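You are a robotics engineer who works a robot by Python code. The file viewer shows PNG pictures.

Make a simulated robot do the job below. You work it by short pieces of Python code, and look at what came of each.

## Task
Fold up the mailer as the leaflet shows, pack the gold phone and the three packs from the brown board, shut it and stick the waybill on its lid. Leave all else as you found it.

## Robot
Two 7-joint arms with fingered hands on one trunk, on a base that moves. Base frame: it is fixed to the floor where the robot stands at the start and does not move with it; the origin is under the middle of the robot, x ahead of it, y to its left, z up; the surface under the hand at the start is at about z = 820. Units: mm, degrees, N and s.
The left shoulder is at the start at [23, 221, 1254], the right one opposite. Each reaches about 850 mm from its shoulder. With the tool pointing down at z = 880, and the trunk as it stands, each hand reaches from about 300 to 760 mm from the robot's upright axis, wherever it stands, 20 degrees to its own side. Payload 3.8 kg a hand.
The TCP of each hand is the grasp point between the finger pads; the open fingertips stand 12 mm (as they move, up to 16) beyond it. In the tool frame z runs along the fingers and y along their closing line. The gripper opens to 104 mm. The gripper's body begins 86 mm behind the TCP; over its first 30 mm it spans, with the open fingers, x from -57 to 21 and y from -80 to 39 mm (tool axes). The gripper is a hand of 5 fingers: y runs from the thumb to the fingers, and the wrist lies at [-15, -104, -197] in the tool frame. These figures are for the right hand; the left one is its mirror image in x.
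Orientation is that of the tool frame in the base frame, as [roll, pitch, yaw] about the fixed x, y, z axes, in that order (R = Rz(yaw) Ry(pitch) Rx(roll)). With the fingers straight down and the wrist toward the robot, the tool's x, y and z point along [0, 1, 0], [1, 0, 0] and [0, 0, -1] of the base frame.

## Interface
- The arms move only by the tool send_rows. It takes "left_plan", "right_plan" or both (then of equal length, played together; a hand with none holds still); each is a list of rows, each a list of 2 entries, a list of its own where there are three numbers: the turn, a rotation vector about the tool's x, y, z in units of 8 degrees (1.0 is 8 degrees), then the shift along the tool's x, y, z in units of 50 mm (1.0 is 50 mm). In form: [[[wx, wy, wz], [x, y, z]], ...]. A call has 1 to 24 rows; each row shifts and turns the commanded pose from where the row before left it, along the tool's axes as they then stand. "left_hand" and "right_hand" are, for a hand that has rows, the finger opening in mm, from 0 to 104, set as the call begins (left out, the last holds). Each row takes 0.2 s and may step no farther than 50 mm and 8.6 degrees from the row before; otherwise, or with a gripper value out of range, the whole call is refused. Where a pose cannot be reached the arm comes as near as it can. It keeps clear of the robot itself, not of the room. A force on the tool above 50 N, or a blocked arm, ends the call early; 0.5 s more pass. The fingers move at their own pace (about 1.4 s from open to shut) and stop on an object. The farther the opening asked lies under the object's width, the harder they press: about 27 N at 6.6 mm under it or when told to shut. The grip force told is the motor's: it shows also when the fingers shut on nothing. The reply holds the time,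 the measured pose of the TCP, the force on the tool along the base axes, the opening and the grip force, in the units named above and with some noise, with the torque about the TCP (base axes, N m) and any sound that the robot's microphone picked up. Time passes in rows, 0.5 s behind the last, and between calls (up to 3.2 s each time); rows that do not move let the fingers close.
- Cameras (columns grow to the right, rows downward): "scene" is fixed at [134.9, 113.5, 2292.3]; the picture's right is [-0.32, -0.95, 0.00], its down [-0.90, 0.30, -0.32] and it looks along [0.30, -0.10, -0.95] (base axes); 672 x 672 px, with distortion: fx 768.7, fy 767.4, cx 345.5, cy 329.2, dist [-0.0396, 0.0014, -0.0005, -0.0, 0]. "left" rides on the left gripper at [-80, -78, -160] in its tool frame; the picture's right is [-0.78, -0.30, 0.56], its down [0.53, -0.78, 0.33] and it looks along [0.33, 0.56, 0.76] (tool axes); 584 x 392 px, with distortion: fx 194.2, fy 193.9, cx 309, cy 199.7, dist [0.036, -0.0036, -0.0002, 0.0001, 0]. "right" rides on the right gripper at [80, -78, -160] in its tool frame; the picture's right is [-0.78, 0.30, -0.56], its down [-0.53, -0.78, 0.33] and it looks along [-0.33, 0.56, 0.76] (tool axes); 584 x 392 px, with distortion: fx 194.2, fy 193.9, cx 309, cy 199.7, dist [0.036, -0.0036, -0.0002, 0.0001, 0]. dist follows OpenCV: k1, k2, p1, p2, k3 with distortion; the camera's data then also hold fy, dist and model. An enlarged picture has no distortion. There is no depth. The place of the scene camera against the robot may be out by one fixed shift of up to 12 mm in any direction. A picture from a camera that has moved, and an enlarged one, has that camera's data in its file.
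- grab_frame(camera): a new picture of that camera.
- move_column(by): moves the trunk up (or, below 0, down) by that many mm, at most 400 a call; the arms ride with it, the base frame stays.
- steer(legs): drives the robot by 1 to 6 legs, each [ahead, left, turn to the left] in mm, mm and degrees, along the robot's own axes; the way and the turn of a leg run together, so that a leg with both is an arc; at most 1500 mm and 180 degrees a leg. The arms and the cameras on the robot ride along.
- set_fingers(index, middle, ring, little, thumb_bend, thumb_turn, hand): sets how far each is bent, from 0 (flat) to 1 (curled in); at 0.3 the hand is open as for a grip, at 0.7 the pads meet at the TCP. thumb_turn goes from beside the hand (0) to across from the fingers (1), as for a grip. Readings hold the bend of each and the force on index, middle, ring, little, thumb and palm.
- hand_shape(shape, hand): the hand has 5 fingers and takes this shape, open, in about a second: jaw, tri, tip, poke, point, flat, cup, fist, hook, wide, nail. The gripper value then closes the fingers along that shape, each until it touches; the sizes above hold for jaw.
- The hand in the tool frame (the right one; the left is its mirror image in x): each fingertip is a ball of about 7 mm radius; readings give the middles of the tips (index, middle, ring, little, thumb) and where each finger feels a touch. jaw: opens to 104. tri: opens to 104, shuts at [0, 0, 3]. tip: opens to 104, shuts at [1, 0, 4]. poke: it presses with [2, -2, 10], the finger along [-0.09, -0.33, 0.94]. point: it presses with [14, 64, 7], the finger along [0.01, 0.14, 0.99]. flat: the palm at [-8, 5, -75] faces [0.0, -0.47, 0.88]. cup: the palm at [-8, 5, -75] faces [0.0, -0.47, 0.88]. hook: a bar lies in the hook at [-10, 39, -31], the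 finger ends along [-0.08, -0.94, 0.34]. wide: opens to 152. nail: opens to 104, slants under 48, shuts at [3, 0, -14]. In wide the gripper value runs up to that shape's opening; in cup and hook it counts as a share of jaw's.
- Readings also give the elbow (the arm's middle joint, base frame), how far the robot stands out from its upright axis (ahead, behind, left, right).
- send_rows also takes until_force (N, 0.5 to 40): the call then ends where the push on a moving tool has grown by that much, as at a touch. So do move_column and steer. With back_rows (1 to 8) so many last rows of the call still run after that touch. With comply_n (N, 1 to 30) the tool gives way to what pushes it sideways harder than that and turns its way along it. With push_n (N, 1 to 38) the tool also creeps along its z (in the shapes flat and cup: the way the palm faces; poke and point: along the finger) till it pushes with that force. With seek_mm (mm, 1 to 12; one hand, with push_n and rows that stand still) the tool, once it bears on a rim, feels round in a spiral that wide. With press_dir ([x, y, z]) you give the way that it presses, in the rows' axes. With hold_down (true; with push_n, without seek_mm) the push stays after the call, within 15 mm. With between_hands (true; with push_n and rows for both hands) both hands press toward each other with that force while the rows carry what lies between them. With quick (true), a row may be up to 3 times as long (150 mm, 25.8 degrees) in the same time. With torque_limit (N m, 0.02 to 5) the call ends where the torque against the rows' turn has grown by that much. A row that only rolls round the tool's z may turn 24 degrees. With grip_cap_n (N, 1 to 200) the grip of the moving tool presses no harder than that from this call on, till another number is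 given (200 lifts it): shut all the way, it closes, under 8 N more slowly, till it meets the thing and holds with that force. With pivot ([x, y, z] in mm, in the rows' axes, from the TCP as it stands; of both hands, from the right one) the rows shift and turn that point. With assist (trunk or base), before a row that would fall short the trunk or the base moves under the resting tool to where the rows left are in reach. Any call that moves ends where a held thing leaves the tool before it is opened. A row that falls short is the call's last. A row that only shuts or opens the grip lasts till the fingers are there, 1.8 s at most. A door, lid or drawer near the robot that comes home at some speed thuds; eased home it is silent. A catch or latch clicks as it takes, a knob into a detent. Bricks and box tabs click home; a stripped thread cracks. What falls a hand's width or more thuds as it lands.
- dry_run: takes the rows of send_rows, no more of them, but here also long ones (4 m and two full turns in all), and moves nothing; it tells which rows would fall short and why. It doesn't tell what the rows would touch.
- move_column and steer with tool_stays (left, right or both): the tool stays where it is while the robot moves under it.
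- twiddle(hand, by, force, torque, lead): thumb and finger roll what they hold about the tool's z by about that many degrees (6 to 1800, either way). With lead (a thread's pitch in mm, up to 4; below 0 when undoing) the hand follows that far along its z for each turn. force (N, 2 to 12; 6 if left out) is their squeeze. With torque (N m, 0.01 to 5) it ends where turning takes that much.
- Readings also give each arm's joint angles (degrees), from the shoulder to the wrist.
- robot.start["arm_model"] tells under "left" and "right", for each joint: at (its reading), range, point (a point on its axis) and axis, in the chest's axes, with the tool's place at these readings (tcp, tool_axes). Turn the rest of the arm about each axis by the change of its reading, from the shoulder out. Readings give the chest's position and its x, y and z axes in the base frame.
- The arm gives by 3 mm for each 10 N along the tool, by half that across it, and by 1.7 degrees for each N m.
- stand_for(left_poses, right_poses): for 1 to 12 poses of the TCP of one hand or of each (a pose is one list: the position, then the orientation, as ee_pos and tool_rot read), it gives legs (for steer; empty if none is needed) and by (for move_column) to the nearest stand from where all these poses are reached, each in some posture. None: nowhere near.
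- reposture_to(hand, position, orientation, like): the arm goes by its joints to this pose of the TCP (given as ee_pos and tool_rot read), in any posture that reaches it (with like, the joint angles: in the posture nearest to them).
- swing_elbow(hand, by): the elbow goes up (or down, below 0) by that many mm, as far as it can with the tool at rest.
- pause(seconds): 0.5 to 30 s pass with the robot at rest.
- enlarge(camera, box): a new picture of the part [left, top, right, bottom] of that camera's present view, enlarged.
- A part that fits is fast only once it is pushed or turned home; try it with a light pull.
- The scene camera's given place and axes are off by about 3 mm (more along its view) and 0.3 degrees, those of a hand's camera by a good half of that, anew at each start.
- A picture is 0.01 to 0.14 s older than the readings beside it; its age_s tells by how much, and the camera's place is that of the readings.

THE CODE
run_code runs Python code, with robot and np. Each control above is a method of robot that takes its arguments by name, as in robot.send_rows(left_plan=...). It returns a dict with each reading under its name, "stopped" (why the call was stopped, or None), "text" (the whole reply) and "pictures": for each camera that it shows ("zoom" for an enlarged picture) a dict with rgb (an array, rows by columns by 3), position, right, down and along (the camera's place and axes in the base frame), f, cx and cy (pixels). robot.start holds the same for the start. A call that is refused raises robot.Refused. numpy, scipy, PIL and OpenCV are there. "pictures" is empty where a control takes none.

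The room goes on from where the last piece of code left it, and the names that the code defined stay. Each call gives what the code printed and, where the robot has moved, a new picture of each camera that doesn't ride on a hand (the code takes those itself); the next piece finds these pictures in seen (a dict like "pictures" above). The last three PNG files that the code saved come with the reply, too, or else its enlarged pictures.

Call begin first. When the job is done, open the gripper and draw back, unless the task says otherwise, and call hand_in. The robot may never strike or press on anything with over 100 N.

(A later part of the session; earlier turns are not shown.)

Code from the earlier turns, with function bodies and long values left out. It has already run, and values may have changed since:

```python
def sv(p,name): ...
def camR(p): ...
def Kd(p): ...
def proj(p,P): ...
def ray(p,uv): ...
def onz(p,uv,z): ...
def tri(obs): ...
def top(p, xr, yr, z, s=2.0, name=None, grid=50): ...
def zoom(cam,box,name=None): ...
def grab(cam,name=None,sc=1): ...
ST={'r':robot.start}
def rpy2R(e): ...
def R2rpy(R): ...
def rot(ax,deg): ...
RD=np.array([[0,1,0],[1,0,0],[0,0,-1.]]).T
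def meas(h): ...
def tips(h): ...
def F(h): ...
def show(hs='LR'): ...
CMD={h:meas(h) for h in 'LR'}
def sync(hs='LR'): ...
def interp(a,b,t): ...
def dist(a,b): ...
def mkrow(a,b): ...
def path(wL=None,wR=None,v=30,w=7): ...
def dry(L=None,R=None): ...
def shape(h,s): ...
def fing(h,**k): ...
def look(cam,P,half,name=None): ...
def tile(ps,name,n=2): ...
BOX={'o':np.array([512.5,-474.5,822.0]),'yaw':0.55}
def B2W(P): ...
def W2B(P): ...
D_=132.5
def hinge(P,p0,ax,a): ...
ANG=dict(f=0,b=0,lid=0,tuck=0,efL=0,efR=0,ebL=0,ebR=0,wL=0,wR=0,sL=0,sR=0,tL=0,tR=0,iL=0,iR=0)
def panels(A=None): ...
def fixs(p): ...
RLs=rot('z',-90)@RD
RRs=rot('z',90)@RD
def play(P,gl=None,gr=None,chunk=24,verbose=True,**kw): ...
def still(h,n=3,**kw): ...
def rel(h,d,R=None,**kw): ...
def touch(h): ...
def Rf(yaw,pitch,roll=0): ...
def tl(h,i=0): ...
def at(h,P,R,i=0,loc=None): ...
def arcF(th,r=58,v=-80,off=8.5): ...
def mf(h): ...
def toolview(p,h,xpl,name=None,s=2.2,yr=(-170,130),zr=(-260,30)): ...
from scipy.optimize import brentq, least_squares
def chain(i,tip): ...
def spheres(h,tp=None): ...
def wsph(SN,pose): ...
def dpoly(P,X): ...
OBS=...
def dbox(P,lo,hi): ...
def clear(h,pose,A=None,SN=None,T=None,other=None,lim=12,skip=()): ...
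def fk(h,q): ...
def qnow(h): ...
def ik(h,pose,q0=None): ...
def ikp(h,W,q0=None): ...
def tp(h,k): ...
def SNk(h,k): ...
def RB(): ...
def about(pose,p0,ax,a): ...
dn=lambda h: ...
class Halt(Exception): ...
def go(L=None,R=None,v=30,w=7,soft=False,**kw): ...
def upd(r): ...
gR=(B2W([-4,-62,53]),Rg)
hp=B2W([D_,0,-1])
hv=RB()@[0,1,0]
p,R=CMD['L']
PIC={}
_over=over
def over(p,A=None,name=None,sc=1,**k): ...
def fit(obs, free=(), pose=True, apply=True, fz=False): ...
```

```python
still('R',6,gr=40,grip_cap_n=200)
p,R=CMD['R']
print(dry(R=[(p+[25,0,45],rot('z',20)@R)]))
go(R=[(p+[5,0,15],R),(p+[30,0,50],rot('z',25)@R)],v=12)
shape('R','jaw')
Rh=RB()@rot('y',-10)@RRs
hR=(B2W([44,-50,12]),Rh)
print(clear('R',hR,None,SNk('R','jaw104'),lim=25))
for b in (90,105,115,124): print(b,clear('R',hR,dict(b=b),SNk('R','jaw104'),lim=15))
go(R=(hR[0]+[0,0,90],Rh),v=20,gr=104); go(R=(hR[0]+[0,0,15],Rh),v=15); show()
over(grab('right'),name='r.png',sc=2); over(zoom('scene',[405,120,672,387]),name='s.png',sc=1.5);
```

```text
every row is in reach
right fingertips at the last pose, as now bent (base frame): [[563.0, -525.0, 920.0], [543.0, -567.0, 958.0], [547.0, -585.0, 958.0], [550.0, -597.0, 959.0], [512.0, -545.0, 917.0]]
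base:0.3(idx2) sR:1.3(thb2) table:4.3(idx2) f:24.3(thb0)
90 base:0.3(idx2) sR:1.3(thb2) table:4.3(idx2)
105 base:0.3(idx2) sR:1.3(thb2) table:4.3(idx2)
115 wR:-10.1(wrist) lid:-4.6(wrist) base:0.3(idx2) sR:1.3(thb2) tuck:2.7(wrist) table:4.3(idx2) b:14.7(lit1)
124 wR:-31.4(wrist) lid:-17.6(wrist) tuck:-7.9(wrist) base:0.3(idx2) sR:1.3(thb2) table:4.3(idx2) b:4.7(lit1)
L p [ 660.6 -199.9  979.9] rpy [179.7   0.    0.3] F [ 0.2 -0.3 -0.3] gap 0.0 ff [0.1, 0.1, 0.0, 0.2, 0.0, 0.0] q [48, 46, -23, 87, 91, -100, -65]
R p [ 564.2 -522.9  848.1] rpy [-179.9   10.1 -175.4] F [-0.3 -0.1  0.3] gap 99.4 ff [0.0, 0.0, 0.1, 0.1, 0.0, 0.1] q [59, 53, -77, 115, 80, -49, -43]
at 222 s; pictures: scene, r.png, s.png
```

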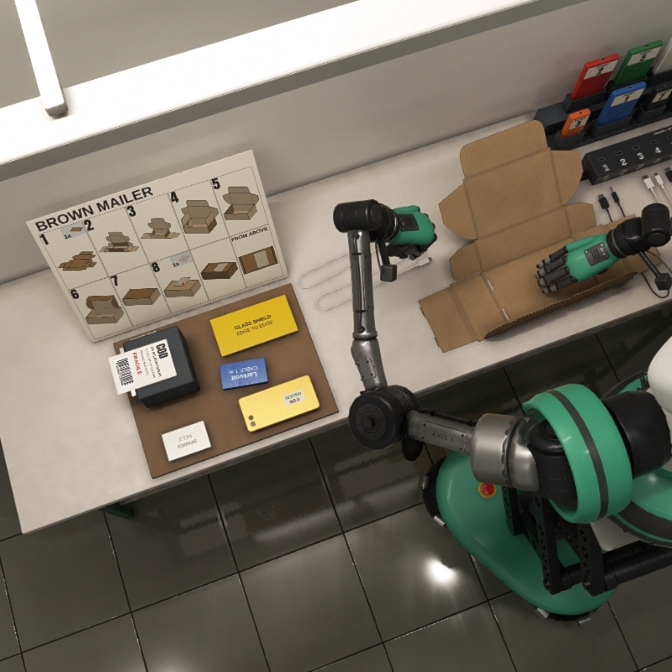

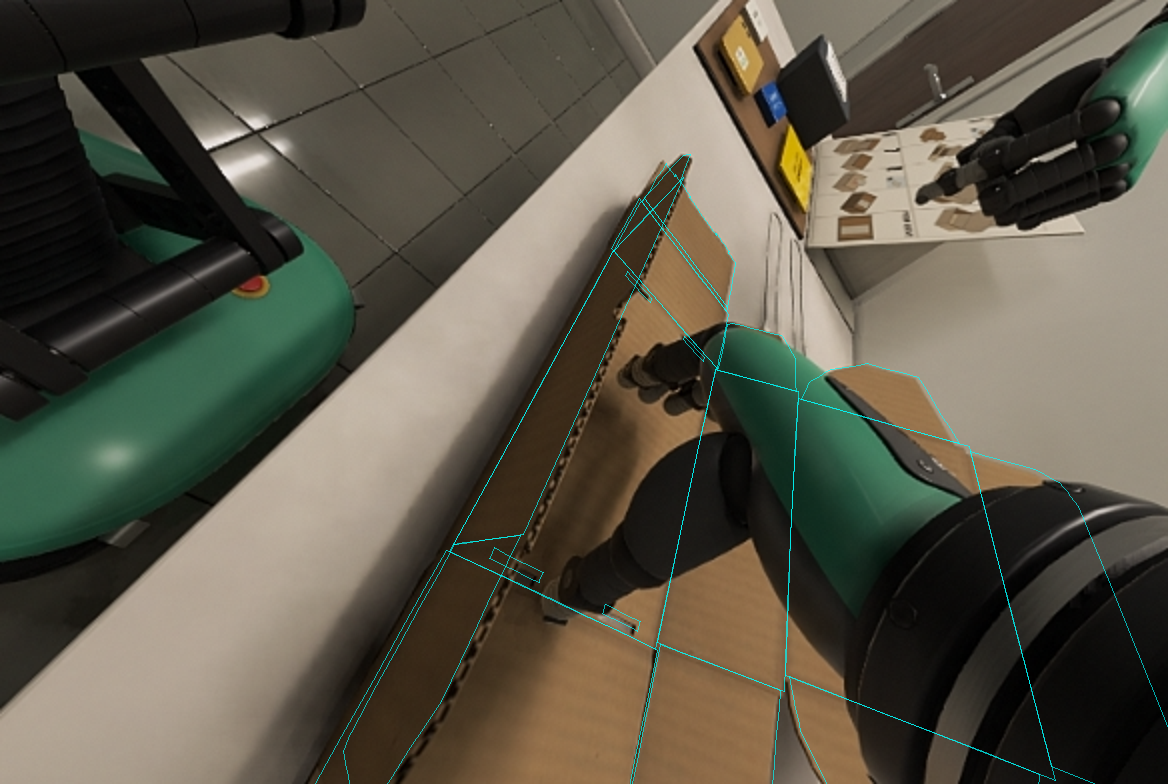

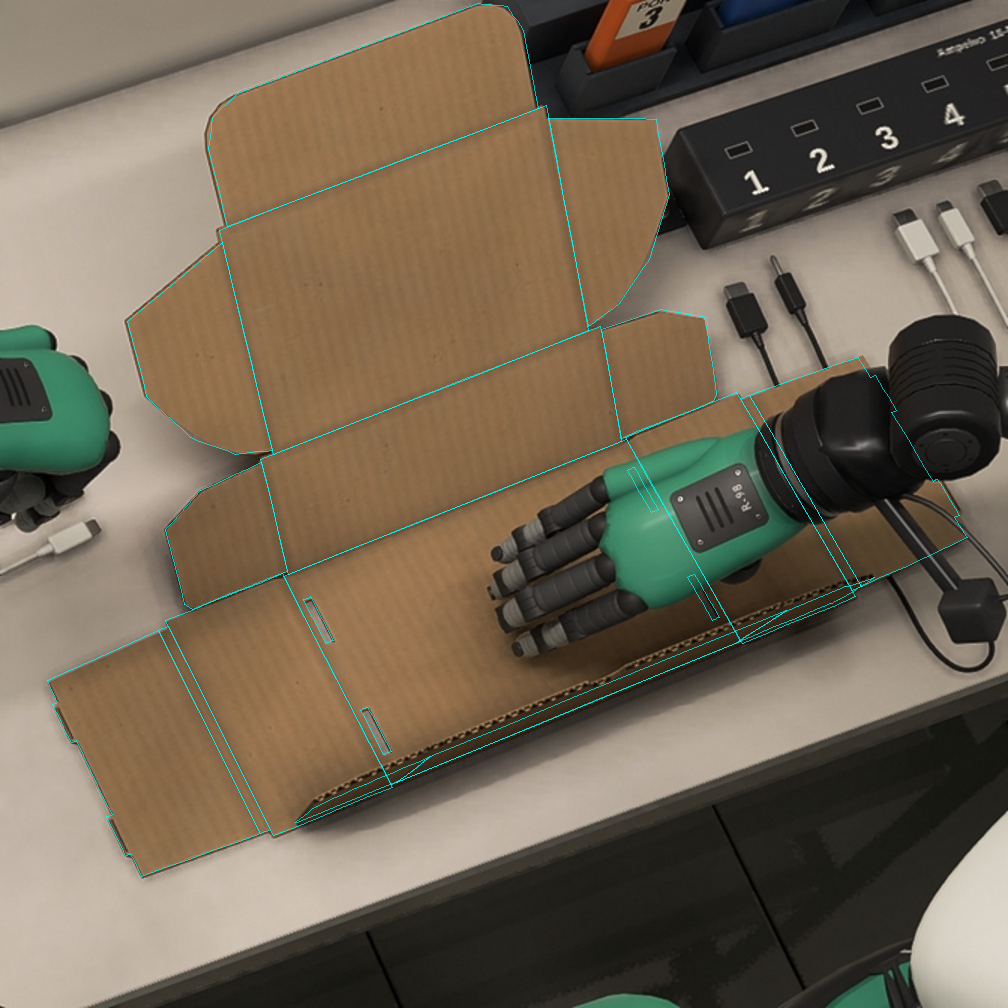

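```python
ANG['f']=85
r=upd(robot.move_column(by=-90,tool_stays='both')); print(r['stopped'],r['chest position'],r['stands out'],r['trunk travel left (down, up)']); sync(); show()
def mind(SN,pose,Pn,keys):
    W,N=wsph(SN,pose); return min((dpoly(W[:,:3],B2W(Pn[k]))-W[:,3]-1).min() for k in keys)
SNj=SNk('R','jaw104'); Pn=panels(dict(b=124,f=88)); res=[]
for yaw in (60,70,80,90):
  for lean in (5,10,15,20,25):
    for u in (30,36,42,48,54):
      for v in (-50,-70,-90,-110):
        R=RB()@rot('z',yaw-90)@rot('y',-lean)@RRs; ps_=(B2W([u,v,12]),R)
        a=mind(SNj,ps_,Pn,['b','lid','wR','tuck','ebR']); b=mind(SNj,ps_,Pn,['f','efR'])
        res.append((round(min(a,b),1),round(a),round(b),yaw,lean,u,v))
res.sort(reverse=True)
for v in (-50,-70,-90,-110): print([x for x in res if x[-1]==v][:4])
```

```text
None [196.0, -467.1, 1114.6] [553.0, 389.0, 510.0, 521.0] [-187.0, 270.0]
L p [ 659.  -199.9  981.8] rpy [179.7   0.    0.3] F [-0.2  0.2  0.7] gap 0.0 ff [0.0, 0.0, 0.1, 0.0, 0.0, 0.0] q [60, 49, -19, 93, 98, -108, -54]
R p [ 563.9 -523.1  849.5] rpy [-179.9   10.2 -175.4] F [-0.4  0.7  0.2] gap 99.4 ff [0.1, 0.0, 0.1, 0.0, 0.0, 0.0] q [72, 58, -71, 128, 85, -58, -34]
[(np.float64(-3.4), 0, -3, 90, 25, 42, -50), (np.float64(-5.7), -6, 2, 90, 25, 48, -50), (np.float64(-6.6), -7, -2, 90, 20, 36, -50), (np.float64(-6.9), -7, -3, 80, 25, 48, -50)]
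[(np.float64(-3.4), 1, -3, 90, 25, 42, -70), (np.float64(-3.8), -4, -2, 90, 20, 36, -70), (np.float64(-4.3), -4, 2, 90, 25, 48, -70), (np.float64(-6.9), -7, -3, 80, 25, 48, -70)]
[(np.float64(-1.6), 1, -2, 90, 25, 42, -90), (np.float64(-3.8), -4, -1, 90, 20, 36, -90), (np.float64(-4.3), -4, 3, 90, 25, 48, -90), (np.float64(-6.0), -4, -6, 80, 20, 36, -90)]
[(np.float64(-1.3), 1, -1, 90, 25, 42, -110), (np.float64(-3.8), -4, -1, 90, 20, 36, -110), (np.float64(-4.3), -4, 3, 90, 25, 48, -110), (np.float64(-5.4), -4, -5, 80, 20, 36, -110)]
at 224 s; pictures: scene
```

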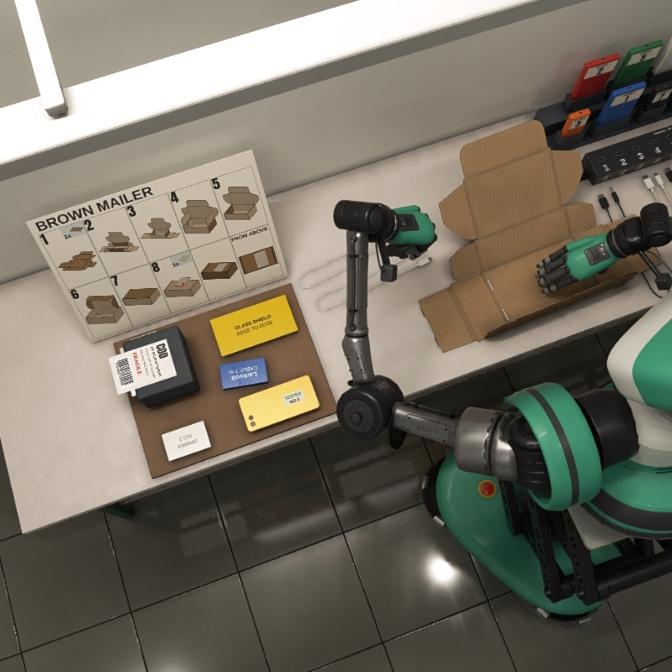

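```python
def arcB(th,r,v,off=9):
    t=np.radians(th); return B2W([D_+r*np.cos(t)+off*np.sin(t),v,r*np.sin(t)-off*np.cos(t)])
shape('L','point'); still('L',5)
Rh=RB()@rot('y',-24)@RRs
hR=(B2W([46,-55,12]),Rh)
SNp=spheres('L'); q=qnow('L')
KF=[]
for th,yaw,pit,v,off in ((42,-92,40,185,18),(42,-92,40,138,18),(55,-95,40,138,14),(70,-100,40,138,12),(85,-105,40,138,10),(100,-105,40,138,9)):
    w_=at('L',arcB(th,140,v,off),RB()@Rf(yaw,pit)); KF.append(w_)
    print(th,clear('L',w_,dict(b=th),SNp,lim=20))
ikp('L',KF); ikp('R',[hR])
print(dry(L=KF,R=[hR]*len(KF)))
```

```text
42 leaf:-5.7(wrist)
42 wL:-0.0(idx1)
55 wL:-0.4(idx1)
70 wL:2.4(idx1)
85 wL:0.8(idx2)
100 wL:-0.2(idx2)
   q [60, 30, -15, 44, 108, -100, -90] err 0.0 elbow [ 448. -105.  963.]
   q [57, 28, -15, 51, 108, -95, -86] err 0.0 elbow [ 444. -117.  947.]
   q [54, 30, -14, 60, 110, -97, -81] err 0.0 elbow [ 434. -107.  941.]
   q [53, 31, -13, 66, 113, -100, -77] err 0.0 elbow [ 425. -100.  938.]
   q [50, 35, -16, 74, 119, -100, -75] err 0.0 elbow [411. -84. 938.]
   q [41, 39, -12, 85, 121, -97, -72] err 0.0 elbow [378. -67. 924.]
   q [66, 63, -73, 136, 66, -48, -31] err 0.0 elbow [ 369. -937. 1026.]
every row is in reach
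left fingertips at the last pose, as now bent (base frame): [[622.0, -331.0, 960.0], [661.0, -247.0, 964.0], [677.0, -246.0, 966.0], [689.0, -244.0, 970.0], [626.0, -289.0, 965.0]]
right fingertips at the last pose, as now bent (base frame): [[557.0, -471.0, 828.0], [573.0, -469.0, 834.0], [587.0, -468.0, 845.0], [593.0, -470.0, 868.0], [571.0, -588.0, 831.0]]
at 227 s; pictures: scene
```

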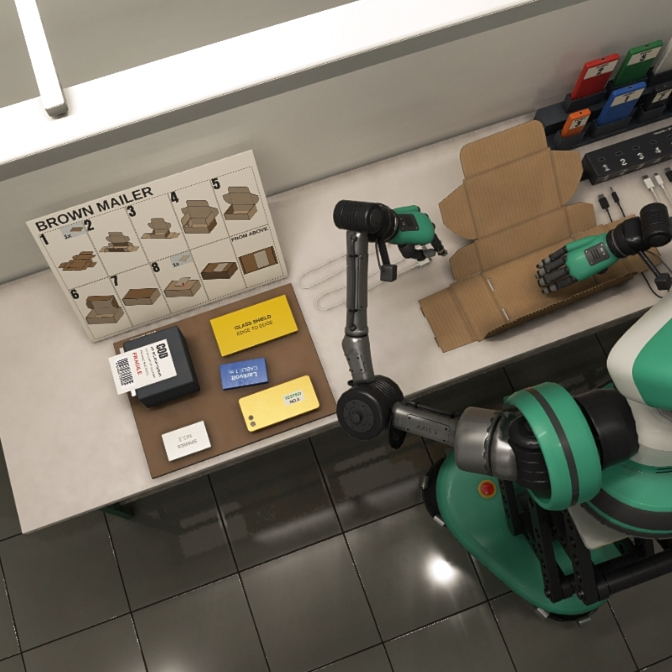

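```python
def hold(h,pose,force=20,up=15):
    go(**{h:(pose[0]+[0,0,up],pose[1])},v=15)
    go(**{h:(pose[0]+[0,0,-12],pose[1])},v=3,until_force=3)
    still(h,8,push_n=force,hold_down=True,press_dir=dn(h)); show(h); print(W2B(tips(h))[[0,1,4]])
def unhold(h,up=25):
    sync(h); p,R=CMD[h]; play({h:[(p+[0,0,up*k/5],R) for k in range(1,6)]}); sync(h)
hold('R',hR,20)
KF[0]=at('L',arcB(42,136,174,19),RB()@Rf(-86,40)); KF[1]=at('L',arcB(42,138,138,19),RB()@Rf(-88,40))
print(clear('L',KF[0],None,SNp,lim=20))
go(L=(KF[0][0]+[-70,0,60],KF[0][1]),v=20); go(L=KF[0],v=12); go(L=KF[1],v=8); show('L')
over(grab('left'),name='l.png',sc=2);
```

```text
>> stopped in row 7 (right hand): the force on the tool changed by as much as was asked; the commanded pose now lies on the row's line, as far along as the tool got
R p [ 565.4 -527.2  831.9] rpy [ 178.3   24.3 -176.3] F [-0.7 -2.3 21.8] gap 93.7 ff [15.0, 0.0, 0.0, 0.1, 6.7, 0.0] q [65, 64, -73, 136, 66, -46, -32]
[[  42.3    4.8    6.4]
 [  57.4    5.8   11.1]
 [  47.7 -114.7    7.1]]
leaf:5.6(wrist) wL:16.4(idx2)
L p [ 762.  -273.4  864. ] rpy [140.2  -0.2   6.5] F [ 0.5  0.7 -0.1] gap 0.0 ff [0.4, 0.1, 0.0, 0.1, 0.0, 0.0] q [52, 30, -14, 59, 108, -90, -82]
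at 238 s; pictures: scene, l.png
```

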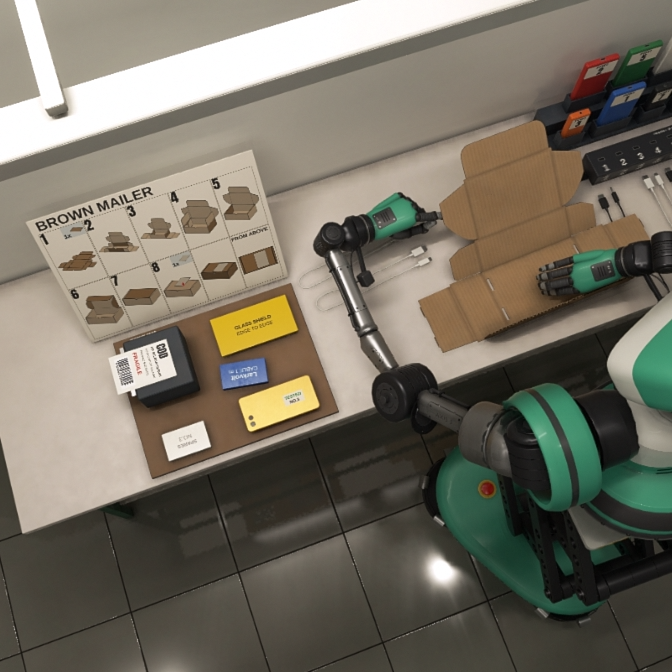

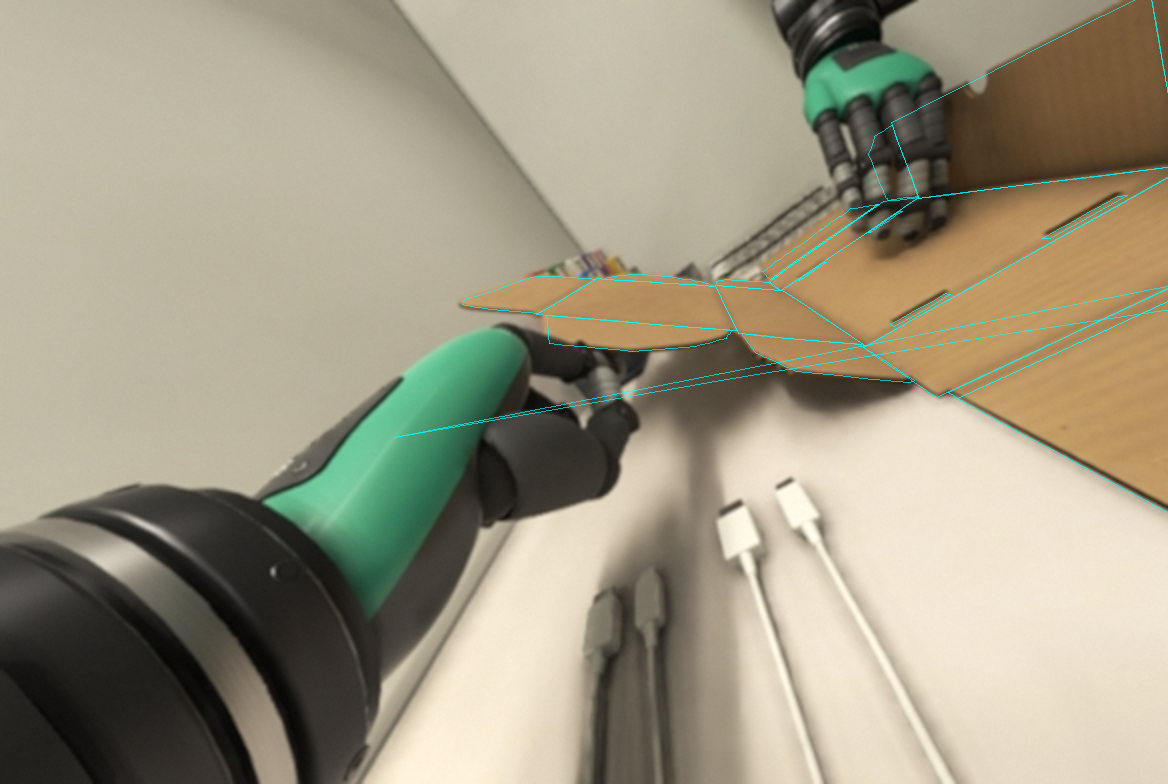

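```python
KF=[at('L',arcB(th,r_,v,off),RB()@Rf(yaw,40)) for th,yaw,r_,v,off in ((50,-92,136,134,16),(60,-96,132,128,14),(72,-102,126,120,12),(85,-108,120,112,10))]
for th,k in zip((50,60,72,85),KF): print(th,clear('L',k,dict(b=th),SNp,lim=15))
go(L=KF,v=8); still('L',3); print(mf('L'),mf('R'),touch('L')); show()
over(grab('left'),dict(b=85),name='l.png',sc=2); over(zoom('scene',[405,120,672,387]),dict(b=85),name='s.png',sc=1.5);
```

```text
50 wL:-2.0(idx1)
60 wL:-1.3(idx1)
72 wL:3.0(idx2)
85 wL:1.1(idx2) lid:9.4(idx2)
[ 1.3  0.1 -0.6] [-0.5  0.8 21.1] [[-18.5, 69.7, 5.0], None, None, None, None]
L p [ 684.6 -312.   905.3] rpy [140.1   0.  -13.1] F [1.1 0.5 0. ] gap 0.0 ff [1.6, 0.0, 0.0, 0.1, 0.0, 0.1] q [51, 30, -18, 70, 115, -102, -78]
R p [ 564.2 -525.6  833.3] rpy [ 178.6   24.5 -176.3] F [-1.   0.3 21.6] gap 92.4 ff [14.5, 0.0, 0.0, 0.0, 6.6, 0.0] q [65, 64, -73, 136, 65, -46, -31]
at 245 s; pictures: scene, l.png, s.png
```

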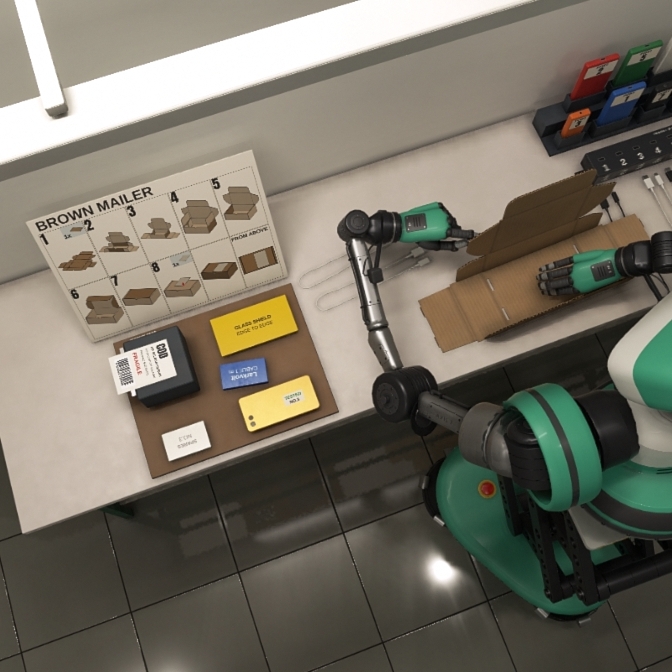

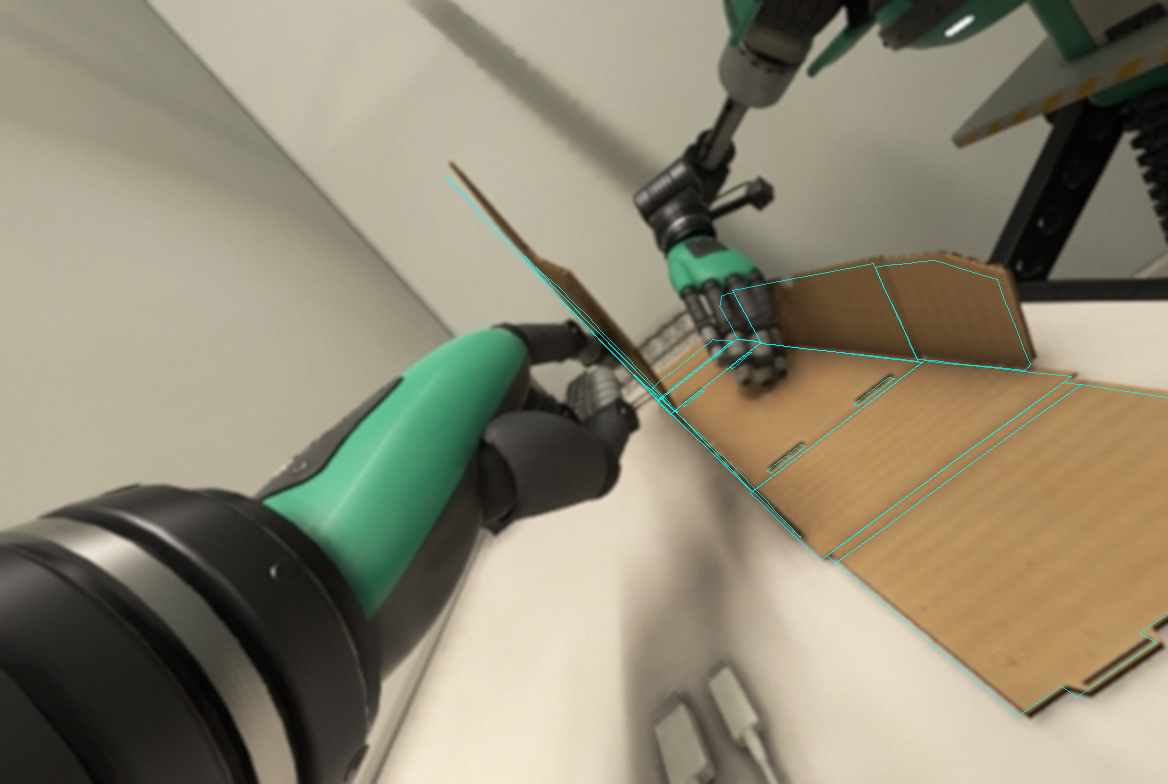

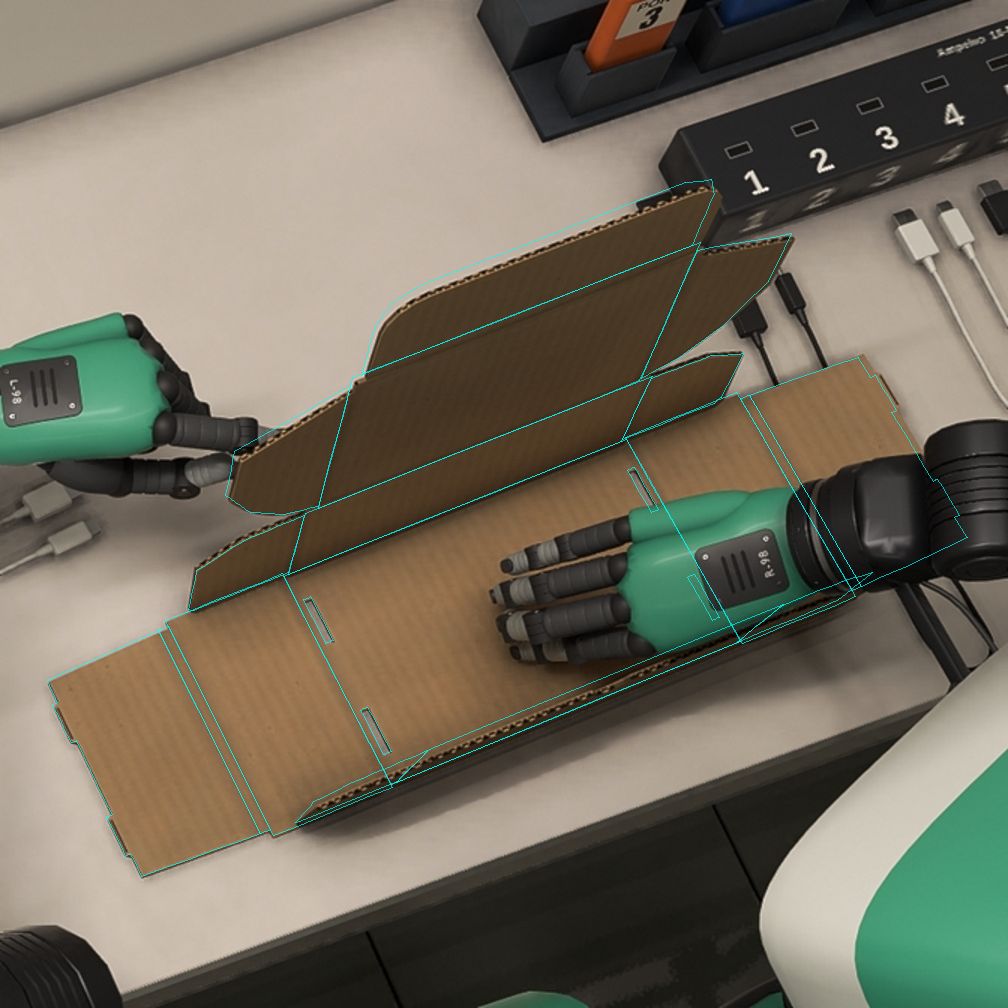

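```python
KF=[at('L',arcB(th,r_,v,off),RB()@Rf(yaw,40)) for th,yaw,r_,v,off in ((95,-110,112,102,10),(105,-110,104,95,9),(115,-110,98,92,8),(123,-110,94,90,8))]
for th,k in zip((95,105,115,123),KF): print(th,clear('L',k,dict(b=th),SNp,other=wsph(spheres('R'),meas('R')),lim=15))
print(dry(L=KF))
go(L=KF,v=7); still('L',3); print(mf('L'),mf('R'),touch('L'),ST['r']['left_finger forces']); show()
over(grab('left'),dict(b=122),name='l.png',sc=2); over(zoom('scene',[405,120,672,387]),dict(b=122),name='s.png',sc=1.5);
```

```text
95 wL:1.8(idx2) lid:3.5(idx2)
105 lid:-0.2(idx2) wL:-0.2(idx2)
115 lid:-2.2(idx2) wL:-1.0(idx2) ebL:13.4(thb1) b:14.6(idx2)
123 lid:-3.0(idx2) wL:-0.3(idx2) ebL:7.9(thb1) b:10.8(idx2)
every row is in reach
left fingertips at the last pose, as now bent (base frame): [[597.0, -381.0, 902.0], [644.0, -301.0, 902.0], [660.0, -300.0, 904.0], [672.0, -300.0, 908.0], [605.0, -339.0, 903.0]]
[3.1 0.2 3.7] [-1.1  0.7 20.9] [[-18.4, 67.4, 4.0], None, None, None, None] [4.9, 0.0, 0.1, 0.0, 0.1, 0.0]
L p [ 623.8 -338.   864.4] rpy [139.6   0.2 -15.1] F [ 2.6 -0.3  3.8] gap 0.0 ff [4.9, 0.0, 0.1, 0.0, 0.1, 0.0] q [37, 32, -16, 85, 115, -97, -78]
R p [ 564.1 -525.6  833.3] rpy [ 178.5   24.8 -176.3] F [-1.5  1.  20. ] gap 91.8 ff [15.1, 0.1, 0.1, 0.0, 7.2, 2.1] q [65, 64, -73, 136, 65, -46, -31]
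at 252 s; pictures: scene, l.png, s.png
```

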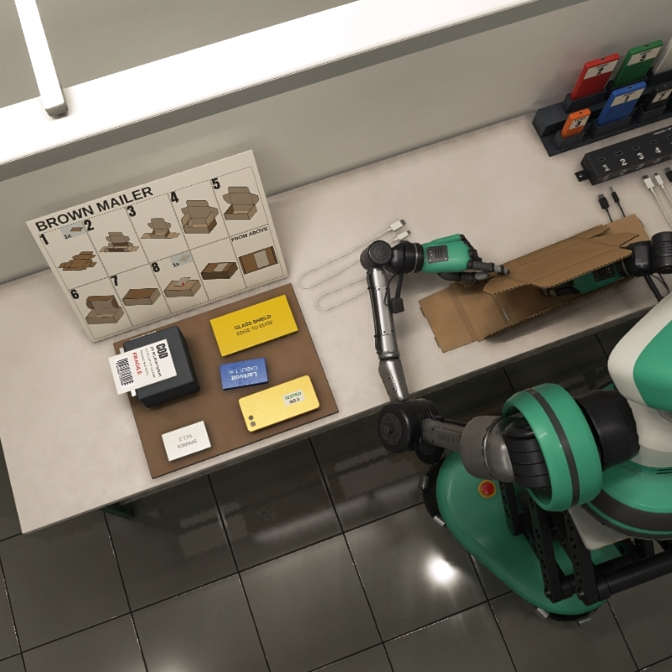

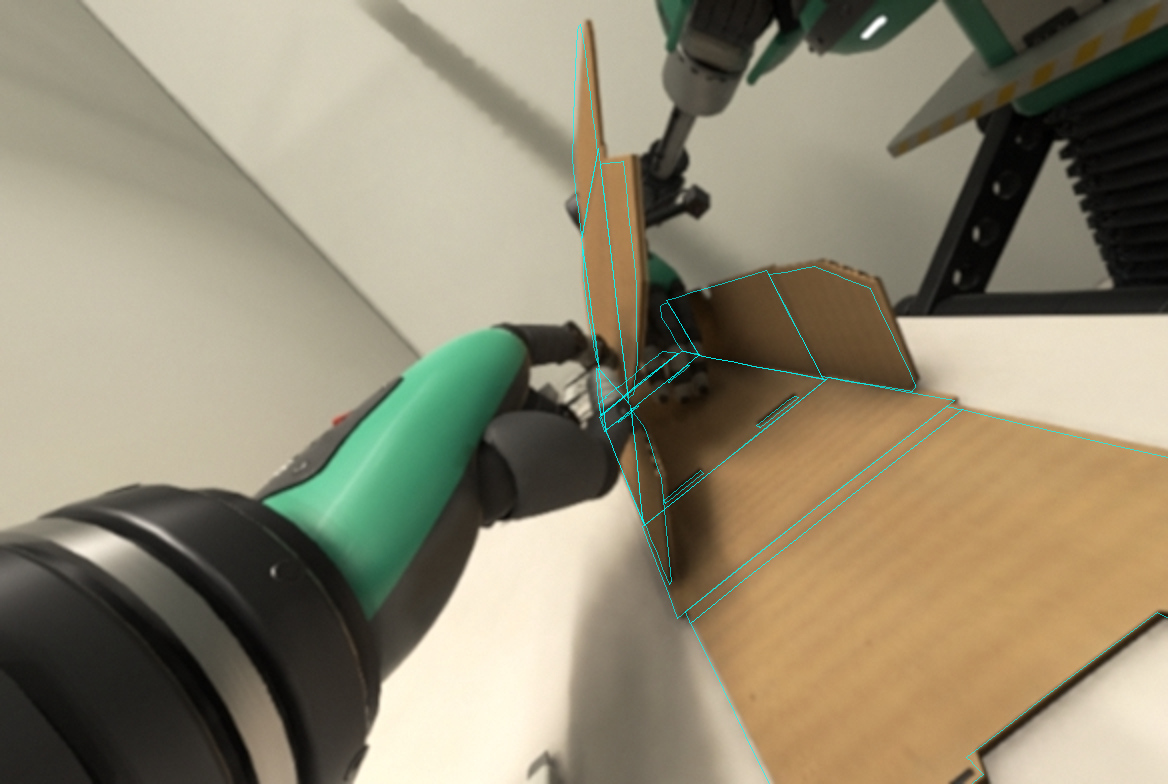

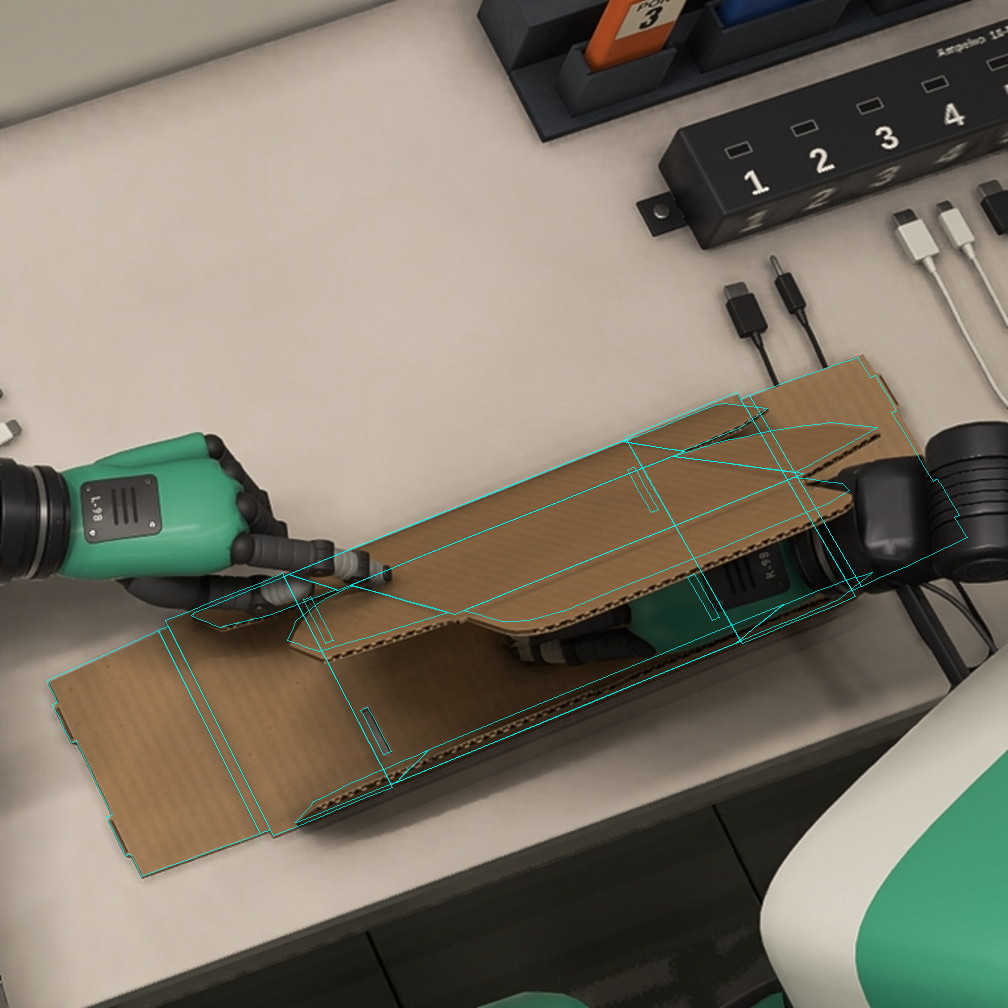

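```python
KF=[at('L',arcB(th,r_,v,off),RB()@Rf(yaw,40)) for th,yaw,r_,v,off in ((112,-110,98,92,9),(100,-110,104,95,10),(88,-110,108,100,12),(78,-108,110,110,16))]
go(L=KF,v=8)
over(grab('left'),dict(b=90),name='l.png',sc=2); over(zoom('scene',[405,120,672,387]),dict(b=90),name='s.png',sc=1.5);
```

```text
at 258 s; pictures: scene, l.png, s.png
```

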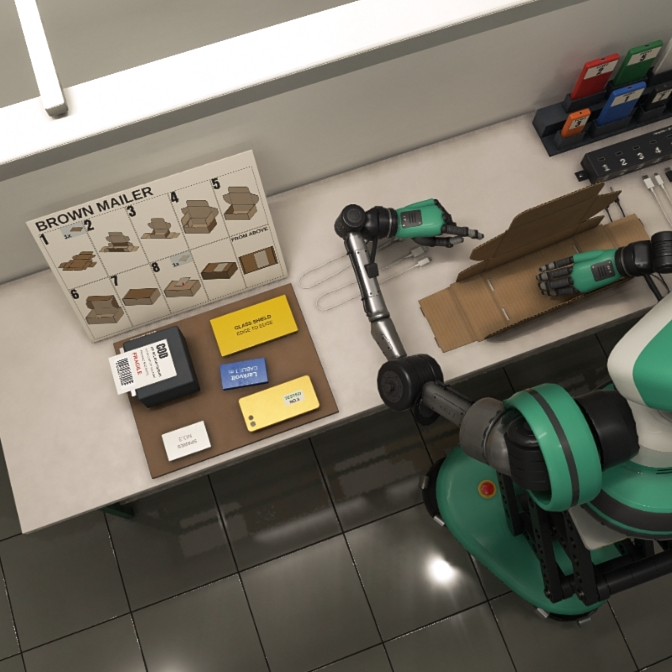

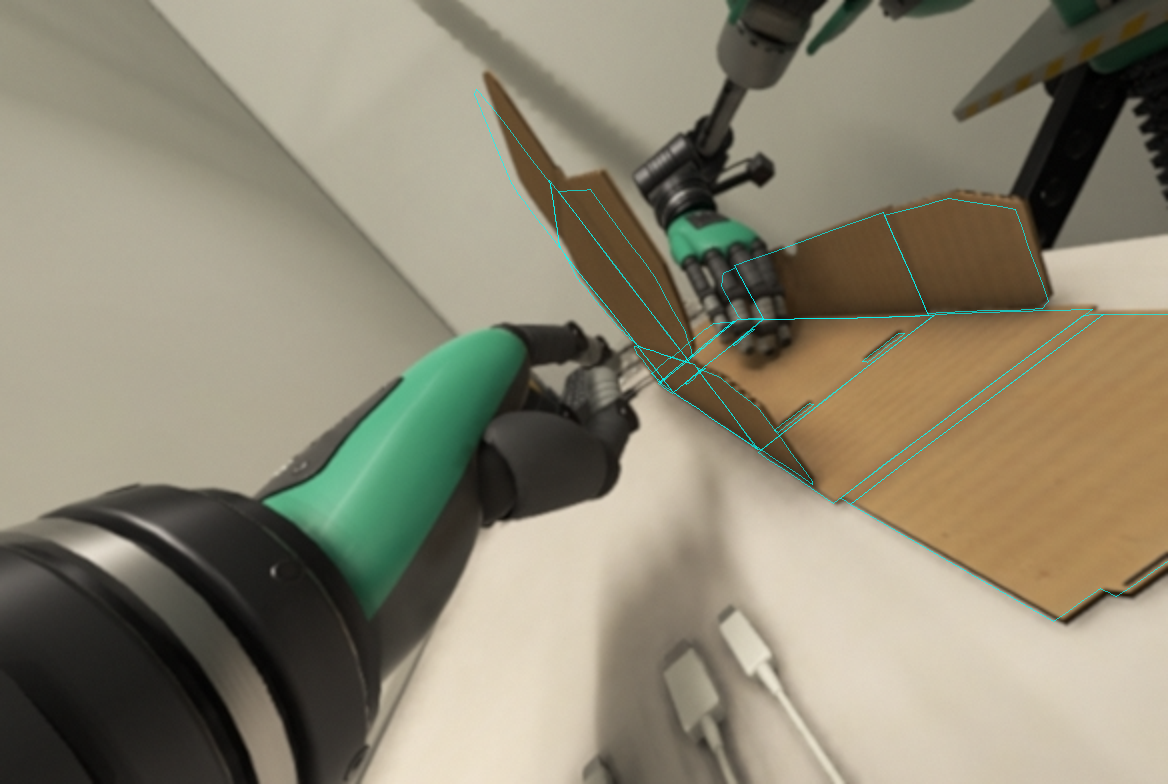

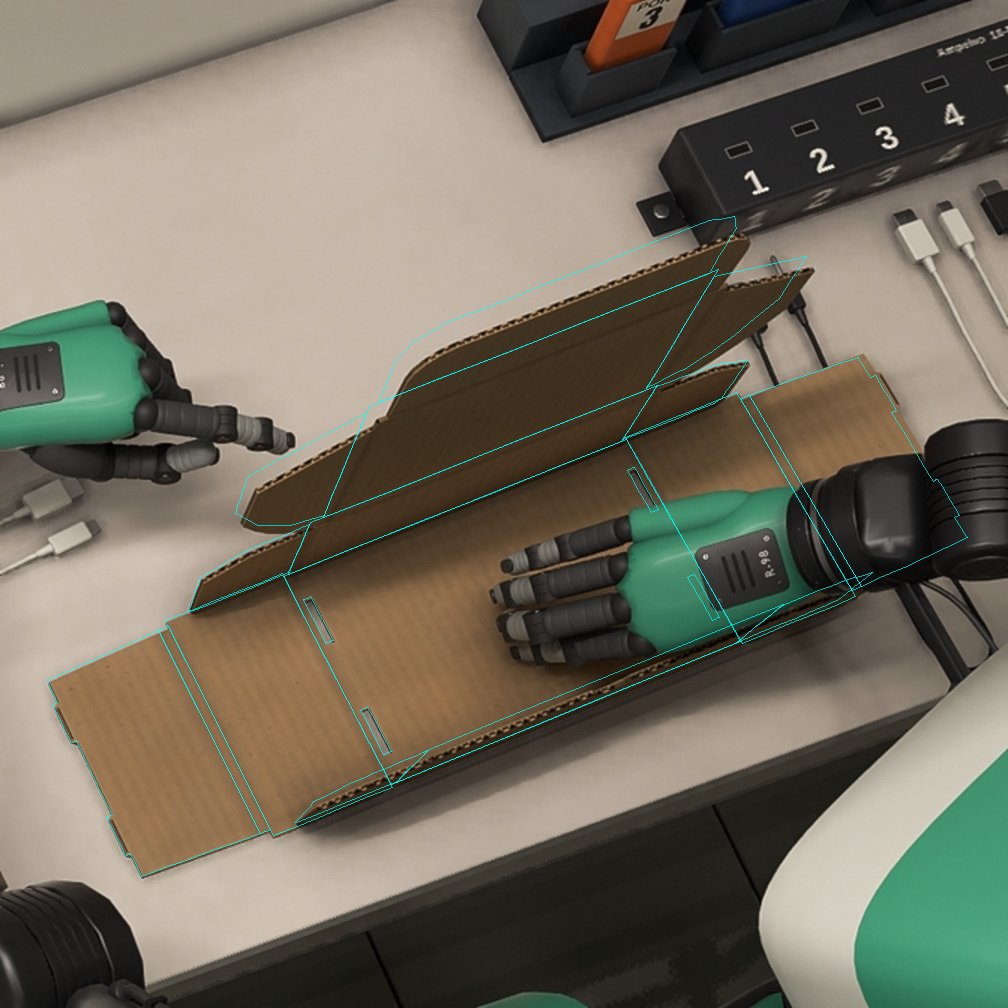

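```python
ANG.update(b=92,lid=0.5,f=80)
go(L=(CMD['L'][0]+[0,90,20],CMD['L'][1]),v=20)
unhold('R',15)
hR=(B2W([66,-20,12]),RB()@RRs)
for f in (80,130): print(clear('R',hR,dict(f=f),SNk('R','jaw104'),lim=20))
go(R=(B2W([58,-40,27]),RB()@rot('y',-10)@RRs),v=10)
hold('R',hR,22)
def score(h,SN,poses,As,ex=('idx2',),other=None):
    m=1e9; keep=np.array([n not in ex for n in SN[1]])
    for ps_,Pn in zip(poses,As):
        W,N=wsph(SN,ps_); Wk=W[keep]
        for k,X in Pn.items(): m=min(m,(dpoly(Wk[:,:3],X)-Wk[:,3]-1).min())
        for k,(lo,hi) in OBS.items(): m=min(m,(dbox(W[:,:3],lo,hi)-W[:,3]).min()+3)
        if other is not None: m=min(m,(np.linalg.norm(W[:,None,:3]-other[0][None,:,:3],axis=2)-W[:,None,3]-other[0][None,:,3]).min())
    return m
def PW(A): return {k:B2W(X) for k,X in panels(A).items() if k[0]!='k'}
oth=wsph(spheres('R'),meas('R'))
ths=(80,105,130); As=[PW(dict(f=t)) for t in ths]
for yaw in (-20,-35,-50):
  for pit in (20,30,40):
    R=RB()@Rf(yaw,pit); P_=[at('L',arcF(t,56,v=35),R) for t in ths]
    q,e=ik('L',P_[0]); print(yaw,pit,round(score('L',SNp,P_,As,other=oth),1),q.round(0),round(e,1))
```

```text
base:-0.6(mid2) table:3.4(mid2) wR:5.0(wrist) lid:6.8(wrist) tuck:9.0(wrist) b:10.5(lit0)
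base:-0.6(mid2) table:3.4(mid2) f:4.5(idx0) wR:5.0(wrist) lid:6.8(wrist) tuck:9.0(wrist) b:10.5(lit0)
  >> stopped in row 7 (right hand): the force on the tool changed by as much as was asked; the commanded pose now lies on the row's line, as far along as the tool got
  !! off {'R': array([13. ,  0.3])}
R p [ 582.1 -493.2  834. ] rpy [ 178.2    0.8 -175.6] F [-0.8 -7.1 22.9] gap 95.2 ff [0.1, 21.6, 0.0, 0.0, 1.6, 0.0] q [70, 46, -70, 114, 91, -63, -36]
[[ 59.5  35.4  10.3]
 [ 75.8  38.5   9. ]
 [ 65.1 -80.7   8.8]]
-20 20 9.3 [-17.  17. -67. 144. -73. -77.  41.] 65.7
-20 30 11.0 [  52.   35. -120.  144.  124.  112.  -94.] 48.2
-20 40 12.3 [  26.   51. -101.  144.  105.   85.  -93.] 24.0
-35 20 7.5 [-44.  36. -17. 144. -46.  -5.  56.] 92.9
-35 30 9.0 [-52.  20. -15. 144. -62.   6.  58.] 63.8
-35 40 10.3 [  4.  69. -71. 144.  95.  50. -74.] 34.7
-50 20 2.8 [-15.  45.  -2. 144.  70. -51. -22.] 64.4
-50 30 2.6 [-36.  35.   2. 144.  83. -32. -56.] 48.9
-50 40 0.6 [-14.  80. -37. 144.  85.  24. -48.] 25.0
at 269 s; pictures: scene
```

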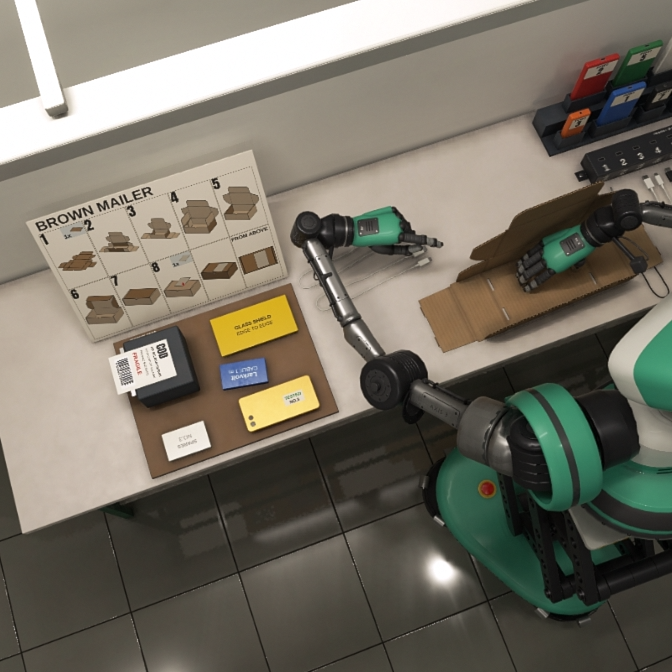

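```python
import itertools
def Rfl(yaw,pit,lean=0): return RB()@rot('z',yaw)@rot('x',lean)@rot('y',-pit)@RD
def search(h,k,pts,As,yaws,pits,leans=(0,),other=None,top_=6,ex=('idx2',),i=0):
    SN=SNk(h,k); l=tp(h,k)[i]; res=[]
    for yaw,pit,lean in itertools.product(yaws,pits,leans):
        R=Rfl(yaw,pit,lean); P_=[at(h,x,R,loc=l) for x in pts]
        res.append((score(h,SN,P_,As,ex,other),yaw,pit,lean,P_))
    res.sort(key=lambda x:-x[0]); n=0
    for s,yaw,pit,lean,P_ in res[:25]:
        q=qnow(h); em=0; qs=[]
        for x in (P_[0],P_[-1]): q,e=ik(h,x,q); em=max(em,e); qs.append(q.round(0).astype(int).tolist())
        if em<1.5:
            print(k,'clr %.1f'%s,yaw,pit,lean,qs); n+=1
            if n>=top_: break
for k in ('poke','point'):
    search('L',k,[arcF(t,58,v=88) for t in ths],As,(-60,-75,-90),(0,15,30),(-30,-15,0,15,30),other=oth,top_=4)
def earP(fb,s,ph,r=48,z=35,off=8.5):
    t=np.radians(ph); sg=1 if fb=='f' else -1
    u=sg*(r*np.sin(t)-off*np.cos(t))+(0 if fb=='f' else D_); v=104.5+r*np.cos(t)+off*np.sin(t)
    return B2W([u,s*v,z])
for fb in 'fb':
  for ph in (0,45,90,130):
    print(fb,ph)
    search('L','point',[earP(fb,1,ph)],[PW({'e'+fb+'L':ph,'f':90})],(-45,-60,-75,-90,-105,-120),(20,35),(0,),other=oth,top_=4)
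```

```text
poke clr 3.5 -90 30 15 [[-7, 18, 7, 143, 82, -85, -65], [3, 18, 4, 134, 82, -86, -66]]
poke clr -0.4 -90 15 0 [[11, 33, -6, 140, 79, -88, -36], [19, 31, -9, 130, 80, -89, -40]]
poke clr -0.5 -90 30 0 [[0, 24, 4, 137, 88, -85, -51], [10, 24, 0, 127, 88, -86, -52]]
poke clr -0.7 -90 0 0 [[29, 39, -22, 140, 74, -94, -22], [34, 36, -24, 130, 74, -94, -27]]
point clr 1.0 -90 15 15 [[-3, 20, 13, 144, 76, -95, -62], [6, 21, 8, 134, 74, -95, -63]]
point clr -2.4 -90 30 15 [[-7, 17, 16, 135, 89, -91, -75], [3, 18, 12, 125, 87, -91, -75]]
point clr -2.4 -90 0 0 [[17, 41, -5, 139, 81, -97, -33], [26, 39, -10, 129, 79, -98, -37]]
point clr -2.9 -90 15 0 [[3, 29, 8, 136, 84, -96, -48], [13, 29, 3, 126, 83, -96, -50]]
f 0
point clr 5.0 -60 35 0 [[106, 119, -138, 139, 153, -25, -109], [106, 120, -138, 139, 152, -26, -108]]
point clr 2.1 -75 35 0 [[108, 107, -134, 129, 156, -39, -109], [111, 108, -136, 129, 154, -39, -108]]
point clr 1.2 -75 20 0 [[-11, 15, 28, 137, 83, -97, -58], [-11, 15, 28, 137, 83, -97, -58]]
point clr -1.0 -90 35 0 [[-9, 32, 18, 119, 108, -89, -75], [-9, 32, 18, 119, 108, -89, -75]]
f 45
point clr 11.0 -60 35 0 [[-22, 9, 27, 136, 88, -76, -66], [-22, 9, 27, 136, 88, -76, -66]]
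point clr 9.6 -75 35 0 [[-9, 16, 24, 124, 94, -88, -68], [-9, 16, 24, 124, 94, -88, -68]]
point clr 7.6 -90 35 0 [[-4, 53, 3, 113, 122, -71, -82], [-4, 53, 3, 113, 122, -71, -82]]
point clr 7.6 -60 20 0 [[51, 107, -74, 143, 140, -11, -75], [51, 107, -74, 143, 140, -11, -75]]
f 90
point clr 11.7 -90 35 0 [[5, 32, 6, 111, 103, -85, -72], [5, 32, 6, 111, 103, -85, -72]]
point clr 11.5 -75 35 0 [[-7, 21, 16, 124, 92, -79, -66], [-7, 21, 16, 124, 92, -79, -66]]
point clr 10.6 -60 35 0 [[-16, 3, 22, 135, 78, -78, -63], [-16, 3, 22, 135, 78, -78, -63]]
point clr 8.1 -90 20 0 [[10, 37, 3, 118, 93, -87, -59], [10, 37, 3, 118, 93, -87, -59]]
f 130
point clr 9.5 -90 35 0 [[5, 32, 1, 114, 101, -80, -70], [5, 32, 1, 114, 101, -80, -70]]
point clr 7.5 -75 35 0 [[-7, 17, 12, 127, 86, -79, -64], [-7, 17, 12, 127, 86, -79, -64]]
point clr 6.8 -90 20 0 [[11, 37, -2, 121, 91, -83, -56], [11, 37, -2, 121, 91, -83, -56]]
point clr 5.4 -75 20 0 [[0, 21, 9, 133, 74, -86, -48], [0, 21, 9, 133, 74, -86, -48]]
b 0
point clr 8.3 -120 35 0 [[68, 36, -56, 48, 131, -106, -105], [73, 38, -68, 48, 140, -103, -108]]
point clr 6.6 -120 20 0 [[65, 40, -47, 63, 115, -102, -95], [67, 41, -52, 63, 118, -101, -96]]
point clr 5.6 -105 35 0 [[44, 37, -21, 69, 115, -99, -89], [44, 37, -21, 69, 115, -99, -89]]
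point clr 4.7 -105 20 0 [[47, 42, -24, 80, 106, -96, -80], [47, 42, -24, 80, 106, -96, -80]]
b 45
point clr 12.7 -120 35 0 [[56, 41, -44, 65, 126, -103, -97], [58, 42, -49, 65, 130, -101, -99]]
point clr 11.8 -105 35 0 [[35, 40, -17, 81, 116, -95, -85], [35, 40, -17, 81, 116, -95, -85]]
point clr 10.1 -90 35 0 [[17, 39, -2, 96, 110, -84, -77], [17, 39, -2, 96, 110, -84, -77]]
point clr 9.3 -120 20 0 [[55, 43, -38, 77, 113, -101, -89], [56, 43, -40, 77, 114, -100, -89]]
b 90
point clr 11.7 -90 35 0 [[13, 37, -1, 103, 107, -81, -74], [13, 37, -1, 103, 107, -81, -74]]
point clr 11.5 -75 35 0 [[0, 25, 12, 117, 94, -77, -65], [0, 25, 12, 117, 94, -77, -65]]
point clr 11.0 -105 35 0 [[31, 40, -17, 89, 115, -91, -82], [31, 40, -17, 89, 115, -91, -82]]
point clr 10.6 -60 35 0 [[-21, 53, 8, 129, 105, -33, -62], [-21, 53, 8, 129, 105, -33, -62]]
b 130
point clr 10.3 -60 35 0 [[-8, 72, -13, 130, 117, -14, -65], [-8, 72, -13, 130, 117, -14, -65]]
point clr 9.1 -75 35 0 [[2, 45, -4, 118, 104, -55, -65], [2, 45, -4, 118, 104, -55, -65]]
point clr 7.3 -90 35 0 [[17, 36, -7, 104, 106, -77, -72], [17, 36, -7, 104, 106, -77, -72]]
point clr 6.7 -60 20 0 [[-1, 19, 7, 135, 61, -78, -37], [-1, 19, 7, 135, 61, -78, -37]]
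at 269 s; pictures: none, as the robot has not moved
```

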